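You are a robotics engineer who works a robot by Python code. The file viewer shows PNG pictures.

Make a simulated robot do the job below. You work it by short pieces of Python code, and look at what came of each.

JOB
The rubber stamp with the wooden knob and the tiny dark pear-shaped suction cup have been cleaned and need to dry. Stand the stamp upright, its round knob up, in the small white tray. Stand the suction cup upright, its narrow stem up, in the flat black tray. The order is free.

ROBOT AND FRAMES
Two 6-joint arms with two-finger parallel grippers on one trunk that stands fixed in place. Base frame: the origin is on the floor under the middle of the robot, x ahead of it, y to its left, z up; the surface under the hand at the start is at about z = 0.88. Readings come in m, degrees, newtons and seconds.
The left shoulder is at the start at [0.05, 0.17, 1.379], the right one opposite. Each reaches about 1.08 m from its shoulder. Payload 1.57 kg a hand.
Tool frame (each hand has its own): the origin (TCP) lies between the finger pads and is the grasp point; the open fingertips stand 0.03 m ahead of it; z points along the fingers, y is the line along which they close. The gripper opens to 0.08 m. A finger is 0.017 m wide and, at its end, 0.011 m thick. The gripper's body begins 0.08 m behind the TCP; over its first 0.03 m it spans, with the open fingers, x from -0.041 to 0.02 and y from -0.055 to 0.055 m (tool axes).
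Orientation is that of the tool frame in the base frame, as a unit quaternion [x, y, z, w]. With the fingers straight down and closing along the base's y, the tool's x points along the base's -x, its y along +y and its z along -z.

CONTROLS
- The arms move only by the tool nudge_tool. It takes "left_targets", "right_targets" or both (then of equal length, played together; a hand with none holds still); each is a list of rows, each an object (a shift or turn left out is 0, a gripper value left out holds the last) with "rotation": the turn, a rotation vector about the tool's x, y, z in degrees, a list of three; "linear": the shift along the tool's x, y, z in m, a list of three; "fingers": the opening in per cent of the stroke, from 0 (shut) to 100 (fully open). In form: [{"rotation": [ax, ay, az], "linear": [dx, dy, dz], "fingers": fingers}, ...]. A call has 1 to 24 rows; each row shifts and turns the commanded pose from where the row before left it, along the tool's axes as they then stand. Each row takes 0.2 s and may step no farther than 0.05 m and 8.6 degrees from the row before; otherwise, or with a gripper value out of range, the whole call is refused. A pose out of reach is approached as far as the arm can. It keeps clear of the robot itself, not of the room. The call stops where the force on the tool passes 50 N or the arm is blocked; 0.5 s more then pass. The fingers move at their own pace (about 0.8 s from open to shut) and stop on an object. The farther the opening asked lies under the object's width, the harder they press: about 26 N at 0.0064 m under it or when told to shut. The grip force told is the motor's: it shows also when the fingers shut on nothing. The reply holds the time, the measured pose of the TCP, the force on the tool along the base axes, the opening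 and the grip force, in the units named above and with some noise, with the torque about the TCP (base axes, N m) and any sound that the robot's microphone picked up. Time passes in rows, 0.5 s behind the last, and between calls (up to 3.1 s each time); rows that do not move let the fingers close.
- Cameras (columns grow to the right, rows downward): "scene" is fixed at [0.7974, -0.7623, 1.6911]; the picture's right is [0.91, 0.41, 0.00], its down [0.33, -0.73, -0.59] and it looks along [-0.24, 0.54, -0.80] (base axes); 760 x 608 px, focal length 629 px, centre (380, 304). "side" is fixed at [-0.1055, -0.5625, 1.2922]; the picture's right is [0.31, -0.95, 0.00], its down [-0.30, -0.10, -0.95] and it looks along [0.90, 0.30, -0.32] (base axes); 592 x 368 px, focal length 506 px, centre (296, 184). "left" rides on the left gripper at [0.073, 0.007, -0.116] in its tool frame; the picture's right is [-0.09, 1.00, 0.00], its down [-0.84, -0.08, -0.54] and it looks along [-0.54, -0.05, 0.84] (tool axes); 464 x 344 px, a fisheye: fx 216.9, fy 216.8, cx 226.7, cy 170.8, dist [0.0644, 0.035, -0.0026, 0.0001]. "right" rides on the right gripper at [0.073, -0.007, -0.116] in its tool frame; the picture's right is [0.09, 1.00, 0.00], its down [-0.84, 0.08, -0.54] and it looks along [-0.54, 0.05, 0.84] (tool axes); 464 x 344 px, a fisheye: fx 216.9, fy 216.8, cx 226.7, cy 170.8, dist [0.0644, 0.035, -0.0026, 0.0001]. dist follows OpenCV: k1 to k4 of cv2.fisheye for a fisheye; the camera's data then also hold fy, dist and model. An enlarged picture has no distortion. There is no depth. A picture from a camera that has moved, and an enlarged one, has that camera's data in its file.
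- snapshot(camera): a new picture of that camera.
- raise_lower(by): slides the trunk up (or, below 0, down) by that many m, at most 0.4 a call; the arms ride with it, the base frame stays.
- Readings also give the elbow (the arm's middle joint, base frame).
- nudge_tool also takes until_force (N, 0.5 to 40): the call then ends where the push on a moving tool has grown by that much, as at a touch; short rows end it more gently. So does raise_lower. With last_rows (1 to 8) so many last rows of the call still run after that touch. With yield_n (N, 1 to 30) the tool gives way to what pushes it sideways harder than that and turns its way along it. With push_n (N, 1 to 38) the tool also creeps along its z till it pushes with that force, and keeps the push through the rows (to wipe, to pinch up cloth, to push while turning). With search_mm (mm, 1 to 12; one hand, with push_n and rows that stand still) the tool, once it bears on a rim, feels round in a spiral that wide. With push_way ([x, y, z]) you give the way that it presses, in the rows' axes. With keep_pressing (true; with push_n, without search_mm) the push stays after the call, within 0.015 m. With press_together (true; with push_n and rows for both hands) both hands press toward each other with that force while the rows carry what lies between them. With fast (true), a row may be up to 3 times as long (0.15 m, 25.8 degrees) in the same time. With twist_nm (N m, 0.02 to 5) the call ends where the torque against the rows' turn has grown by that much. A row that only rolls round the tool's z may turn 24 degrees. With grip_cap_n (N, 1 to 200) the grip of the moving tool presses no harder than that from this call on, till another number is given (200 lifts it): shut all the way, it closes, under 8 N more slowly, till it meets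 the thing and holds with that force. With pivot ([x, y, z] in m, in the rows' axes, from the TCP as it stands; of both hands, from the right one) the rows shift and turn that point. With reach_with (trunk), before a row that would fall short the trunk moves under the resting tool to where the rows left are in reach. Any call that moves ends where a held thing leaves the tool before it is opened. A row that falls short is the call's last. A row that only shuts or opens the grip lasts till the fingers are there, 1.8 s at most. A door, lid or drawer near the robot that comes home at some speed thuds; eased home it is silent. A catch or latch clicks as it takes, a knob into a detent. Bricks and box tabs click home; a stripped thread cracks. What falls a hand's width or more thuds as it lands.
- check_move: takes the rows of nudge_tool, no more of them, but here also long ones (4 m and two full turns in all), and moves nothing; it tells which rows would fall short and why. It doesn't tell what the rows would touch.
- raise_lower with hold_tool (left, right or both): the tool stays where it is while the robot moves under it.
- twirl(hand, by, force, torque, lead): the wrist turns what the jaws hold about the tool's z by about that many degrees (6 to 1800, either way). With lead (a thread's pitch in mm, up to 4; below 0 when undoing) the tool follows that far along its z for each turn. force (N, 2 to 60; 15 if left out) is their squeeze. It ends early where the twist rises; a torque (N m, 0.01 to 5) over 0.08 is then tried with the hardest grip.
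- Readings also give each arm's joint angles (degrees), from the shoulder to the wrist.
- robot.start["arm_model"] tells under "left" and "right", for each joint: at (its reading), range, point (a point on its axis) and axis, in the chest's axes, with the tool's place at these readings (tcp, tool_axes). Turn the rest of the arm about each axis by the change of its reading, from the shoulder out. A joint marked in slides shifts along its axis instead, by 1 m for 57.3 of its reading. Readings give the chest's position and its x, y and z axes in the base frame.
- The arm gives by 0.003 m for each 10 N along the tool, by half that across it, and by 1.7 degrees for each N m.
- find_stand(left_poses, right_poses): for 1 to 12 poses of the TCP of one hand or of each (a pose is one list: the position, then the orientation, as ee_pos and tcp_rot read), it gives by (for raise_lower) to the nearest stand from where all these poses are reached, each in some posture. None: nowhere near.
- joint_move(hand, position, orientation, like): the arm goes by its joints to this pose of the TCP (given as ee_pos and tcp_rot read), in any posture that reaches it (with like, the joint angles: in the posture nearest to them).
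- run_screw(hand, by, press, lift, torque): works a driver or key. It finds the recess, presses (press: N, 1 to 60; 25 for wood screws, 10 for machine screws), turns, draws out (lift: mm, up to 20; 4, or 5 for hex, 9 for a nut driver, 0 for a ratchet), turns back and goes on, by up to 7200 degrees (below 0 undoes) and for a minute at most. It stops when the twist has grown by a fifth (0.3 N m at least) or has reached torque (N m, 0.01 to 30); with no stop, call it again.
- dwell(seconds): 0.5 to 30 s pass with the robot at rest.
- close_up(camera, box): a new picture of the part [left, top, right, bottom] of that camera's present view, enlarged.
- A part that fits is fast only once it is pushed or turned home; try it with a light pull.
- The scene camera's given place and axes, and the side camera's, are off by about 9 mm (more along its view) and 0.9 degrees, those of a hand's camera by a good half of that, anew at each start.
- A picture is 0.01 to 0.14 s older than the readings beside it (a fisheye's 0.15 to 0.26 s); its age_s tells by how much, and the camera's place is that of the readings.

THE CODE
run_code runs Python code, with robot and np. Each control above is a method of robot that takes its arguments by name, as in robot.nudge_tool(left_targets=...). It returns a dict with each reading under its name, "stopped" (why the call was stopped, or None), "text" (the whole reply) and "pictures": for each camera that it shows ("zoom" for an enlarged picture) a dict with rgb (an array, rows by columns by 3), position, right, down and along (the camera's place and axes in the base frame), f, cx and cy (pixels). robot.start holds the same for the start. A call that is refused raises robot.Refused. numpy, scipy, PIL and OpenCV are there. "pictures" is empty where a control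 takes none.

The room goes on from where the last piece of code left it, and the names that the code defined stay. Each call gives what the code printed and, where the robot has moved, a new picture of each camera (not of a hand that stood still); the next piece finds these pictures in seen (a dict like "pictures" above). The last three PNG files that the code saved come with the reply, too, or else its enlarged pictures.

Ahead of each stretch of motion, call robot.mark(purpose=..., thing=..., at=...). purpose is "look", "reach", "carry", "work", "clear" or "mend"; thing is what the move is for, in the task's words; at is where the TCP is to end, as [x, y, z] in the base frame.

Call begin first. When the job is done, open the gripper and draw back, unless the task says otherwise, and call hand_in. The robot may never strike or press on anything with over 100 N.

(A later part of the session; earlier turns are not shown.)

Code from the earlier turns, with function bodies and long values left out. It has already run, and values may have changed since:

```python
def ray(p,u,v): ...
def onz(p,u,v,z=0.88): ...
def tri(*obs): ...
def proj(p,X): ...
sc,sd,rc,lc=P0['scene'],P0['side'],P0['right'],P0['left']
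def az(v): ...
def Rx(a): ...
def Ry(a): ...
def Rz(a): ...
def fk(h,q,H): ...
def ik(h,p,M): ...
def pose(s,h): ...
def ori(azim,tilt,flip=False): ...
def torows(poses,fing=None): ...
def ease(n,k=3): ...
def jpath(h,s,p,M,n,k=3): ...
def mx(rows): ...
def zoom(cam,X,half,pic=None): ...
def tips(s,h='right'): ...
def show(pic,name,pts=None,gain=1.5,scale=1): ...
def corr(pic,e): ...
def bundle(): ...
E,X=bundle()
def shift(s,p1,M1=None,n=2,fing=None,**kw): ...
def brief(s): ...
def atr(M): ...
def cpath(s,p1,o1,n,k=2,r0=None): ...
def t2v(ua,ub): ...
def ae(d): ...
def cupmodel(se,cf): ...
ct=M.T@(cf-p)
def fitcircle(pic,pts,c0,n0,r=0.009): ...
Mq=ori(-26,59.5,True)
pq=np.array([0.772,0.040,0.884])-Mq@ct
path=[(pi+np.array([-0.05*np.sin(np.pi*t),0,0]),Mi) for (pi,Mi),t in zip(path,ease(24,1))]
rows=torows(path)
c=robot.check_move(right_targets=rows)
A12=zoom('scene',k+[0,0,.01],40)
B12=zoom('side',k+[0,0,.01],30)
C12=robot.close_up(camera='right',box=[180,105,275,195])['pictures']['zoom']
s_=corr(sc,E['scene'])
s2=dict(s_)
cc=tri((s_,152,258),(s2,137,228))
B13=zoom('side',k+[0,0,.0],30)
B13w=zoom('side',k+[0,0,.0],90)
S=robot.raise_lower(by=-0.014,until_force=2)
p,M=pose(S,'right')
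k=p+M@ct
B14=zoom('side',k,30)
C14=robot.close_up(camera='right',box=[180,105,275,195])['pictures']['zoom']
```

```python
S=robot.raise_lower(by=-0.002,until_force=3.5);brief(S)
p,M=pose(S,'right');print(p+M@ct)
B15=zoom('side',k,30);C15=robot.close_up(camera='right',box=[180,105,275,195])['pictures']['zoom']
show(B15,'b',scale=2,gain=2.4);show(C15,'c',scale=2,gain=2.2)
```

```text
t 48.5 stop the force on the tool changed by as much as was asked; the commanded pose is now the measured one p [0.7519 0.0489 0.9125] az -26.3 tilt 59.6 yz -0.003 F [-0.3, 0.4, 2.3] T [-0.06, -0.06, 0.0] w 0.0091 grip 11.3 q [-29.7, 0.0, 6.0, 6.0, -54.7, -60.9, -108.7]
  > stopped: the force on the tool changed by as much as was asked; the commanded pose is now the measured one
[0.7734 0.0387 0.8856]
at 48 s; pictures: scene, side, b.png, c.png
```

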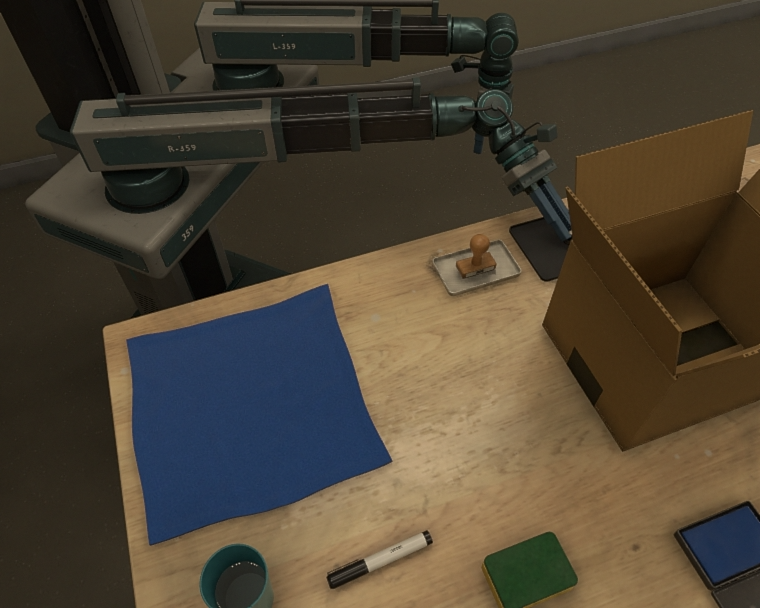

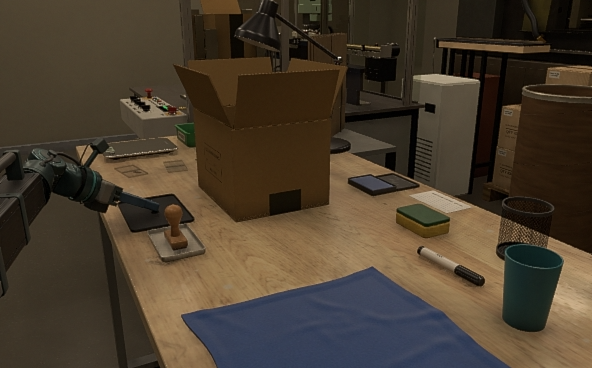

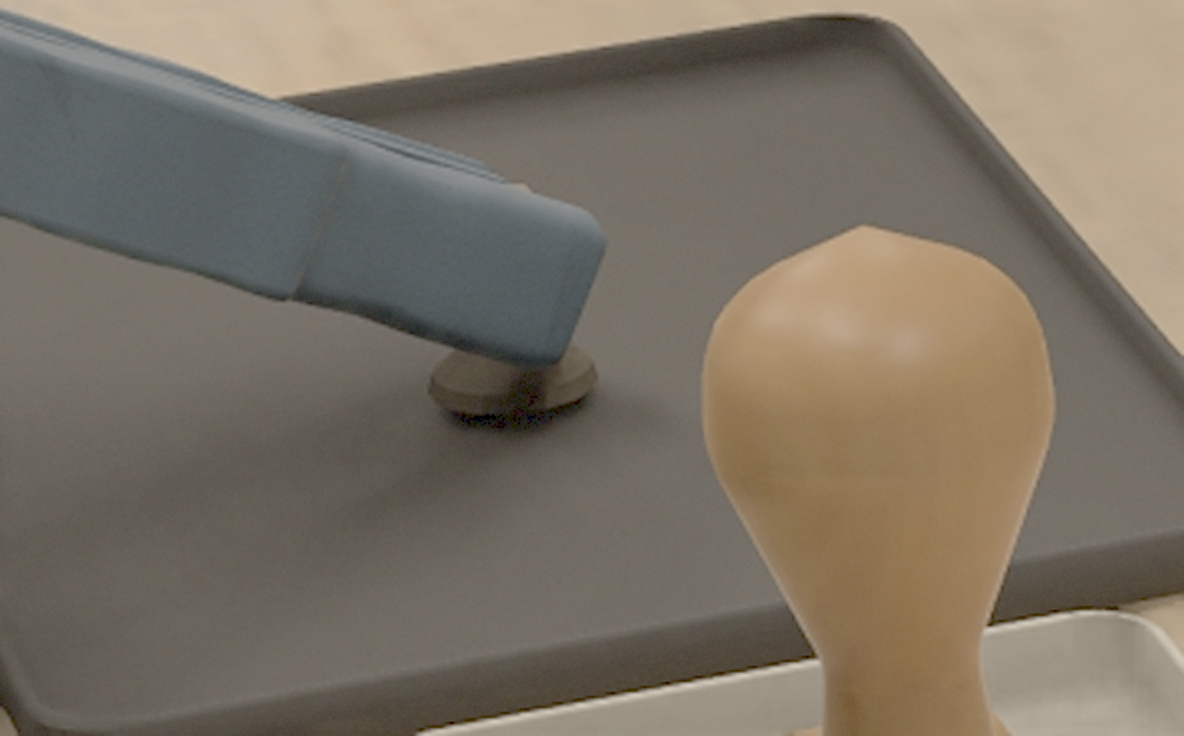

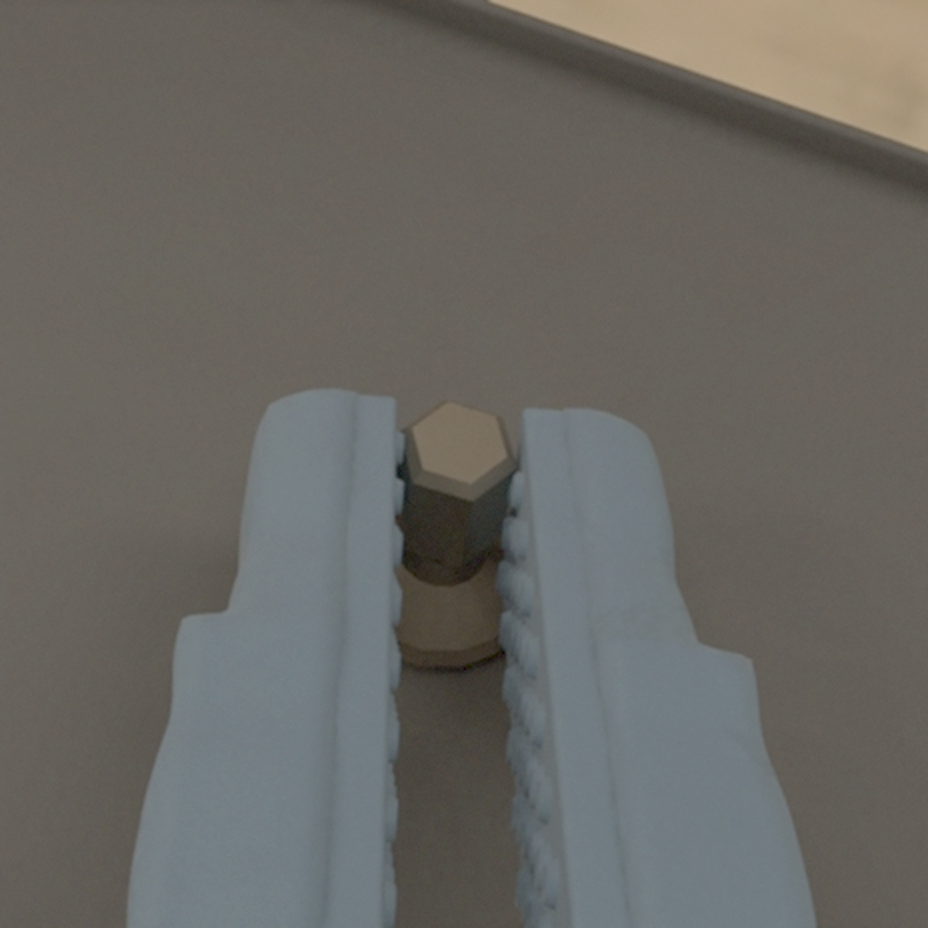

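```python
pend=p+np.array([-0.05,0.0,0.13])
robot.mark(purpose='clear',thing='suction cup',at=pend.tolist())
S=robot.nudge_tool(right_targets=[{'fingers':16},{'fingers':22},{'fingers':35},{'fingers':55}]);brief(S)
B16=zoom('side',k,40);C16=robot.close_up(camera='right',box=[180,105,275,195])['pictures']['zoom']
show(B16,'b',scale=2,gain=2.4);show(C16,'c',scale=2,gain=2.2)
```

```text
t 49.6 stop None p [0.7521 0.0497 0.9133] az -26.1 tilt 59.7 yz -0.002 F [-1.6, -0.5, 0.8] T [-0.01, -0.02, 0.02] w 0.0439 grip 0.0 q [-29.7, 0.0, 6.0, 6.0, -54.8, -61.0, -108.8]
at 50 s; pictures: scene, right, side, b.png, c.png
```

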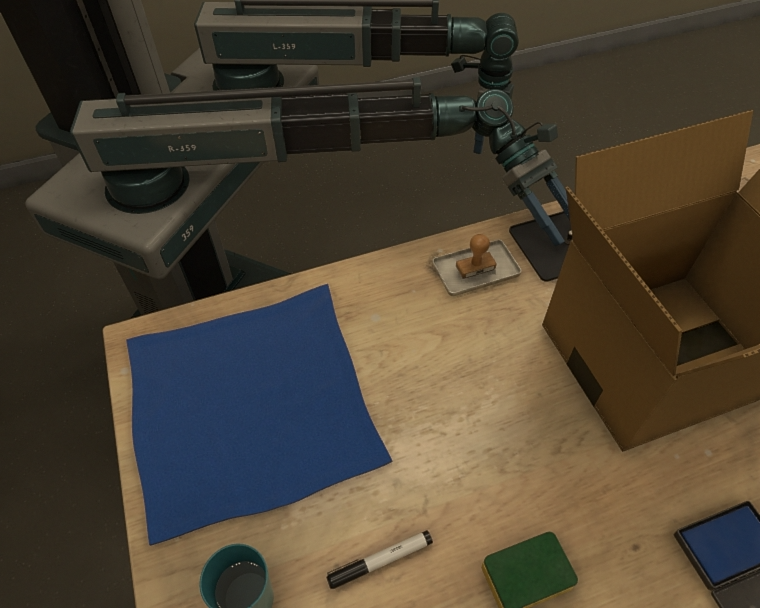

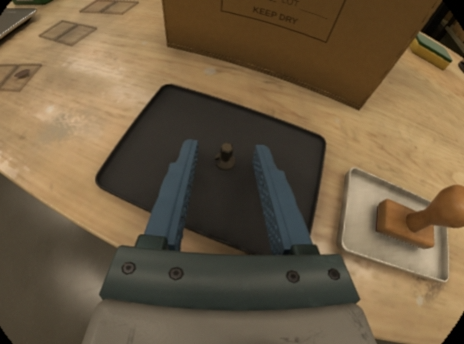

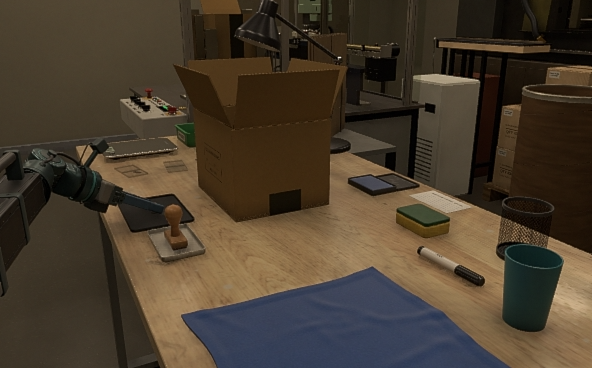

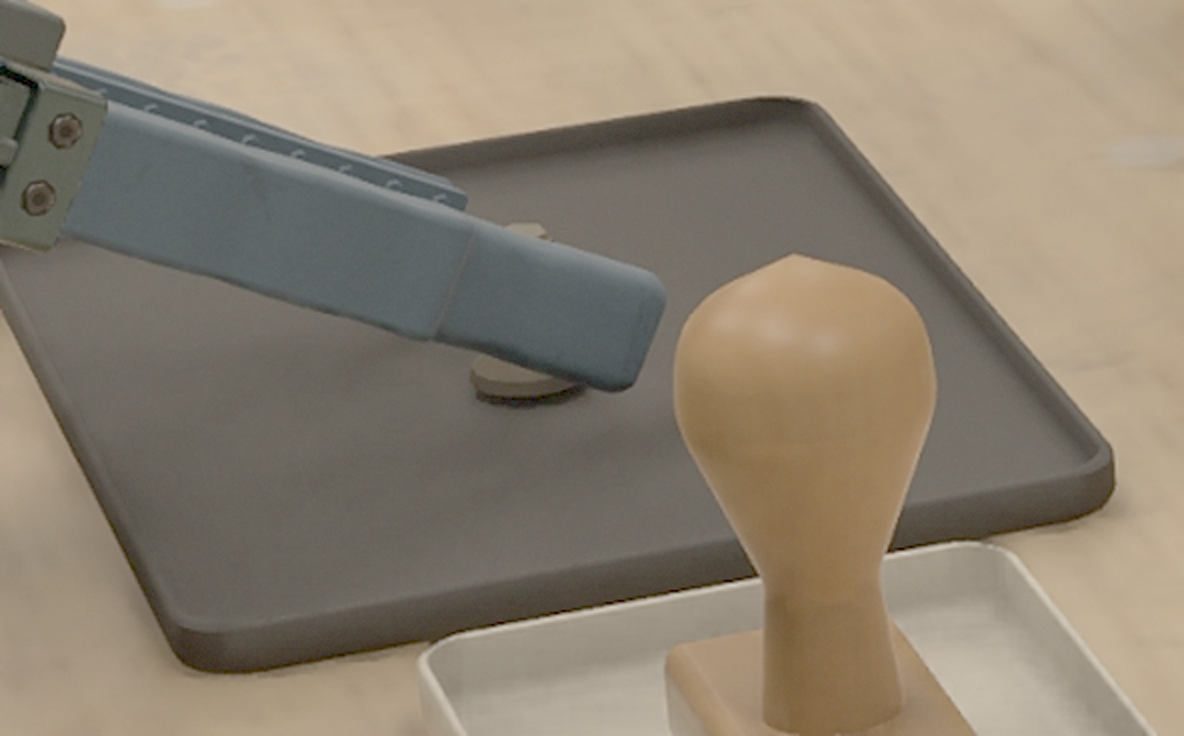

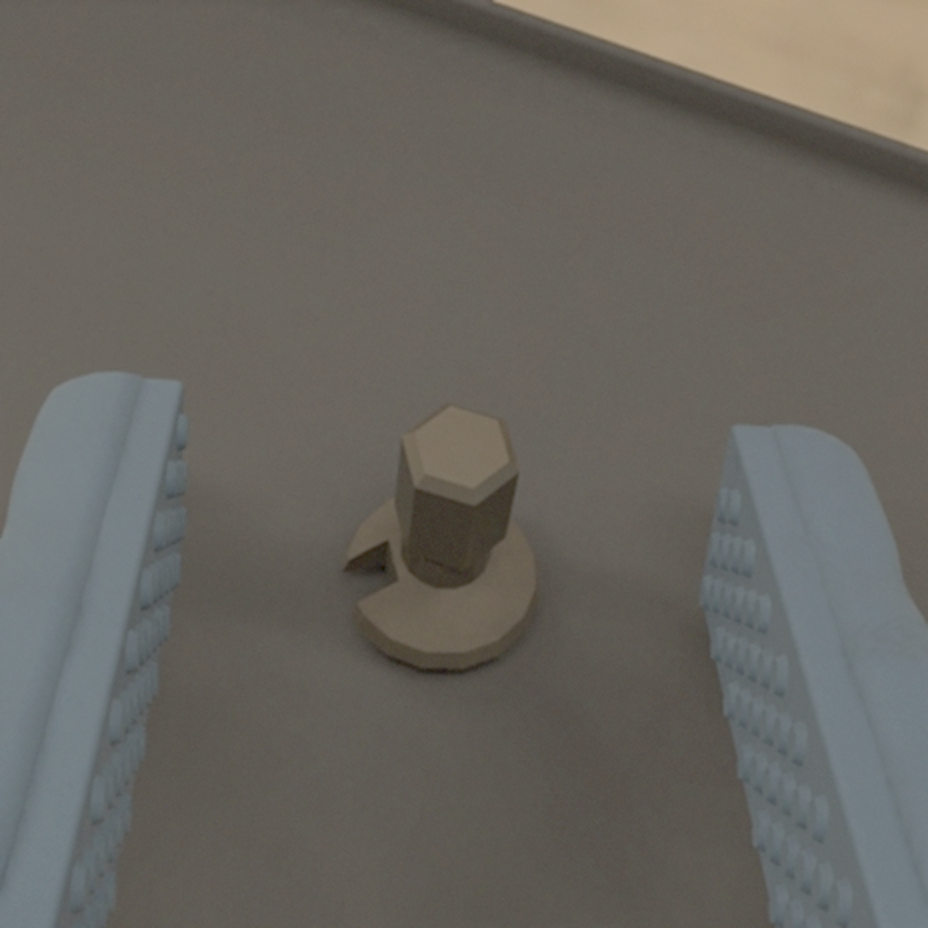

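```python
S=robot.raise_lower(by=0.13);brief(S)
S=shift(S,pend,n=4,fing=100);brief(S)
show(robot.close_up(camera='side',box=[100,180,230,270])['pictures']['zoom'],'a',scale=2,gain=2)
show(robot.close_up(camera='scene',box=[420,190,590,320])['pictures']['zoom'],'b',gain=1.8)
```

```text
t 51.4 stop None p [0.7519 0.0498 1.0416] az -26.2 tilt 59.6 yz -0.002 F [0.5, 0.3, -0.4] T [-0.01, -0.03, 0.03] w 0.0439 grip 0.1 q [-29.7, 0.0, 6.0, 6.0, -54.6, -60.9, -108.7]
t 52.6 stop None p [0.7017 0.0472 1.0417] az -26.1 tilt 59.7 yz -0.002 F [-0.4, -1.1, -0.2] T [0.0, -0.04, 0.0] w 0.08 grip 0.0 q [-32.0, 0.0, 4.8, 4.8, -55.6, -62.8, -107.1]
at 53 s; pictures: scene, right, left, side, a.png, b.png
```

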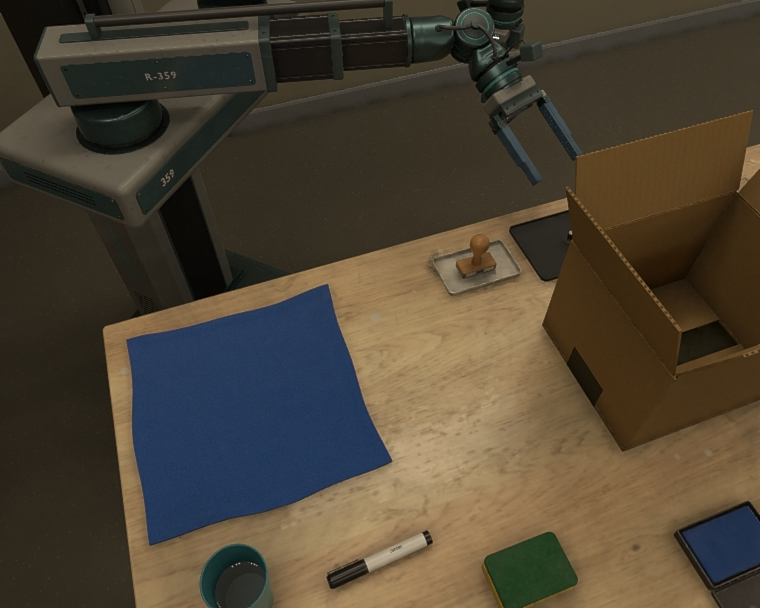

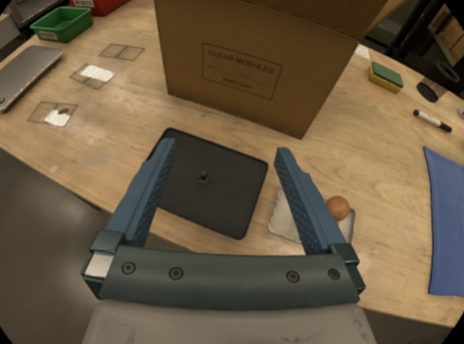

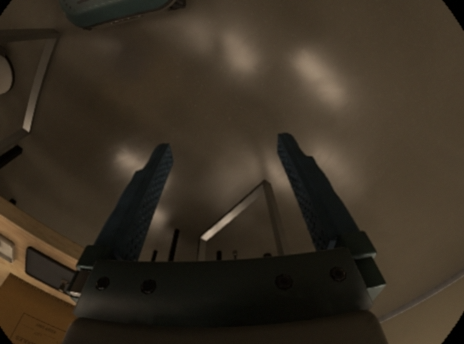

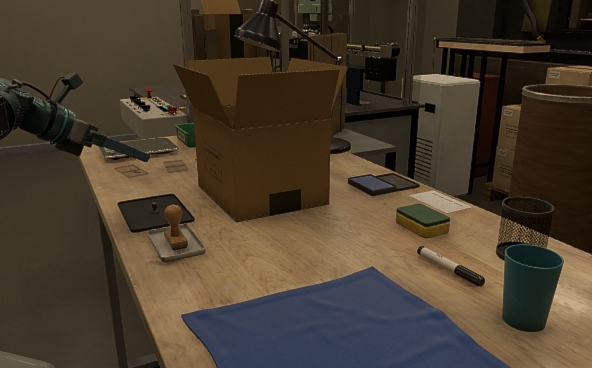

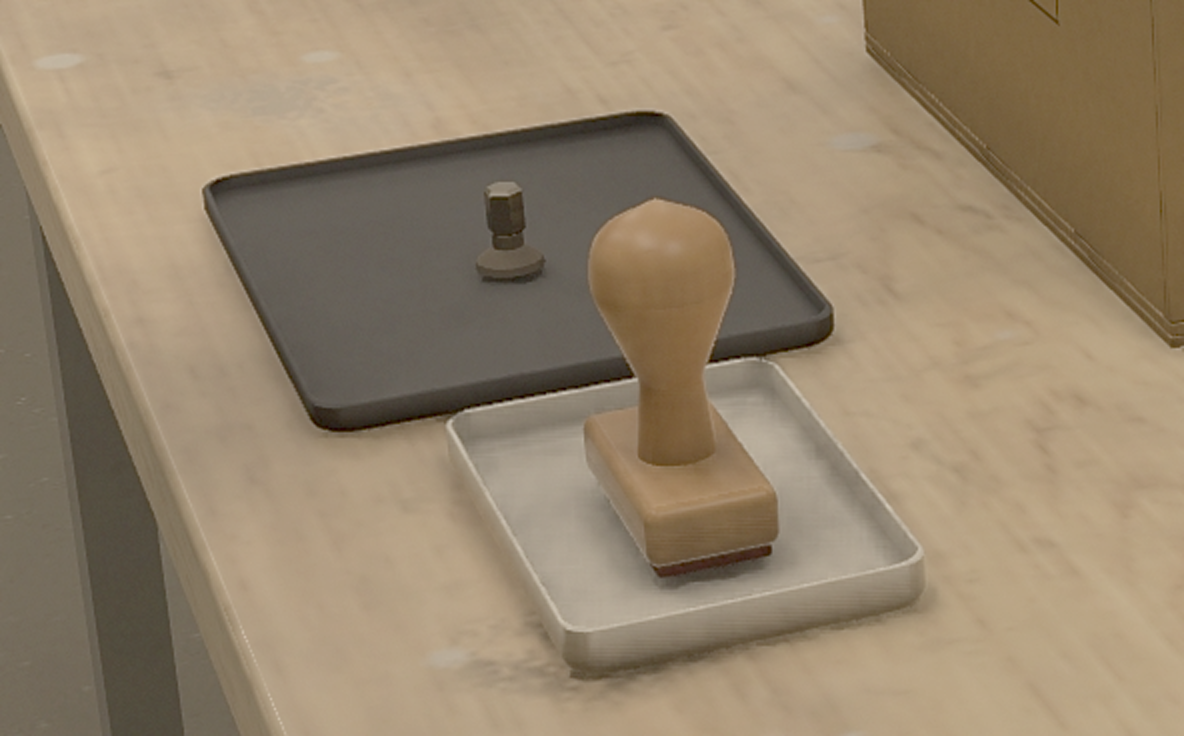

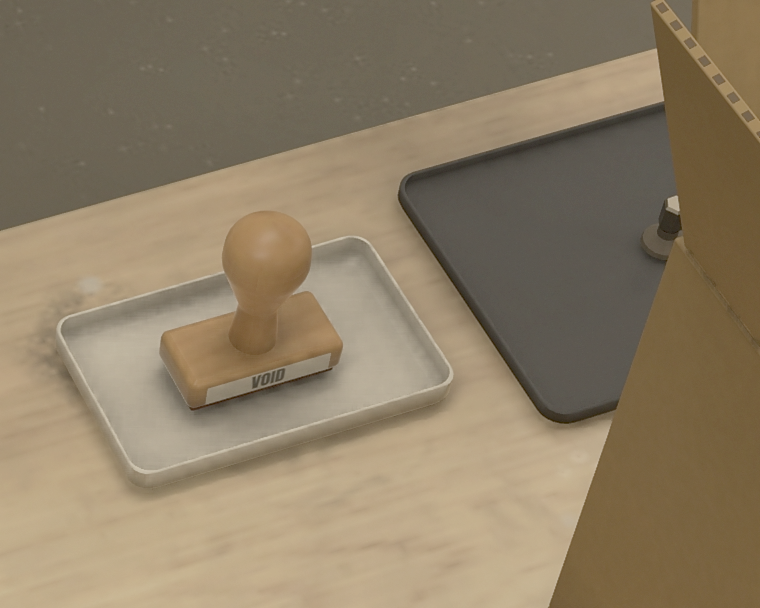

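Request:
hand_in()

```text
Handed in.
```

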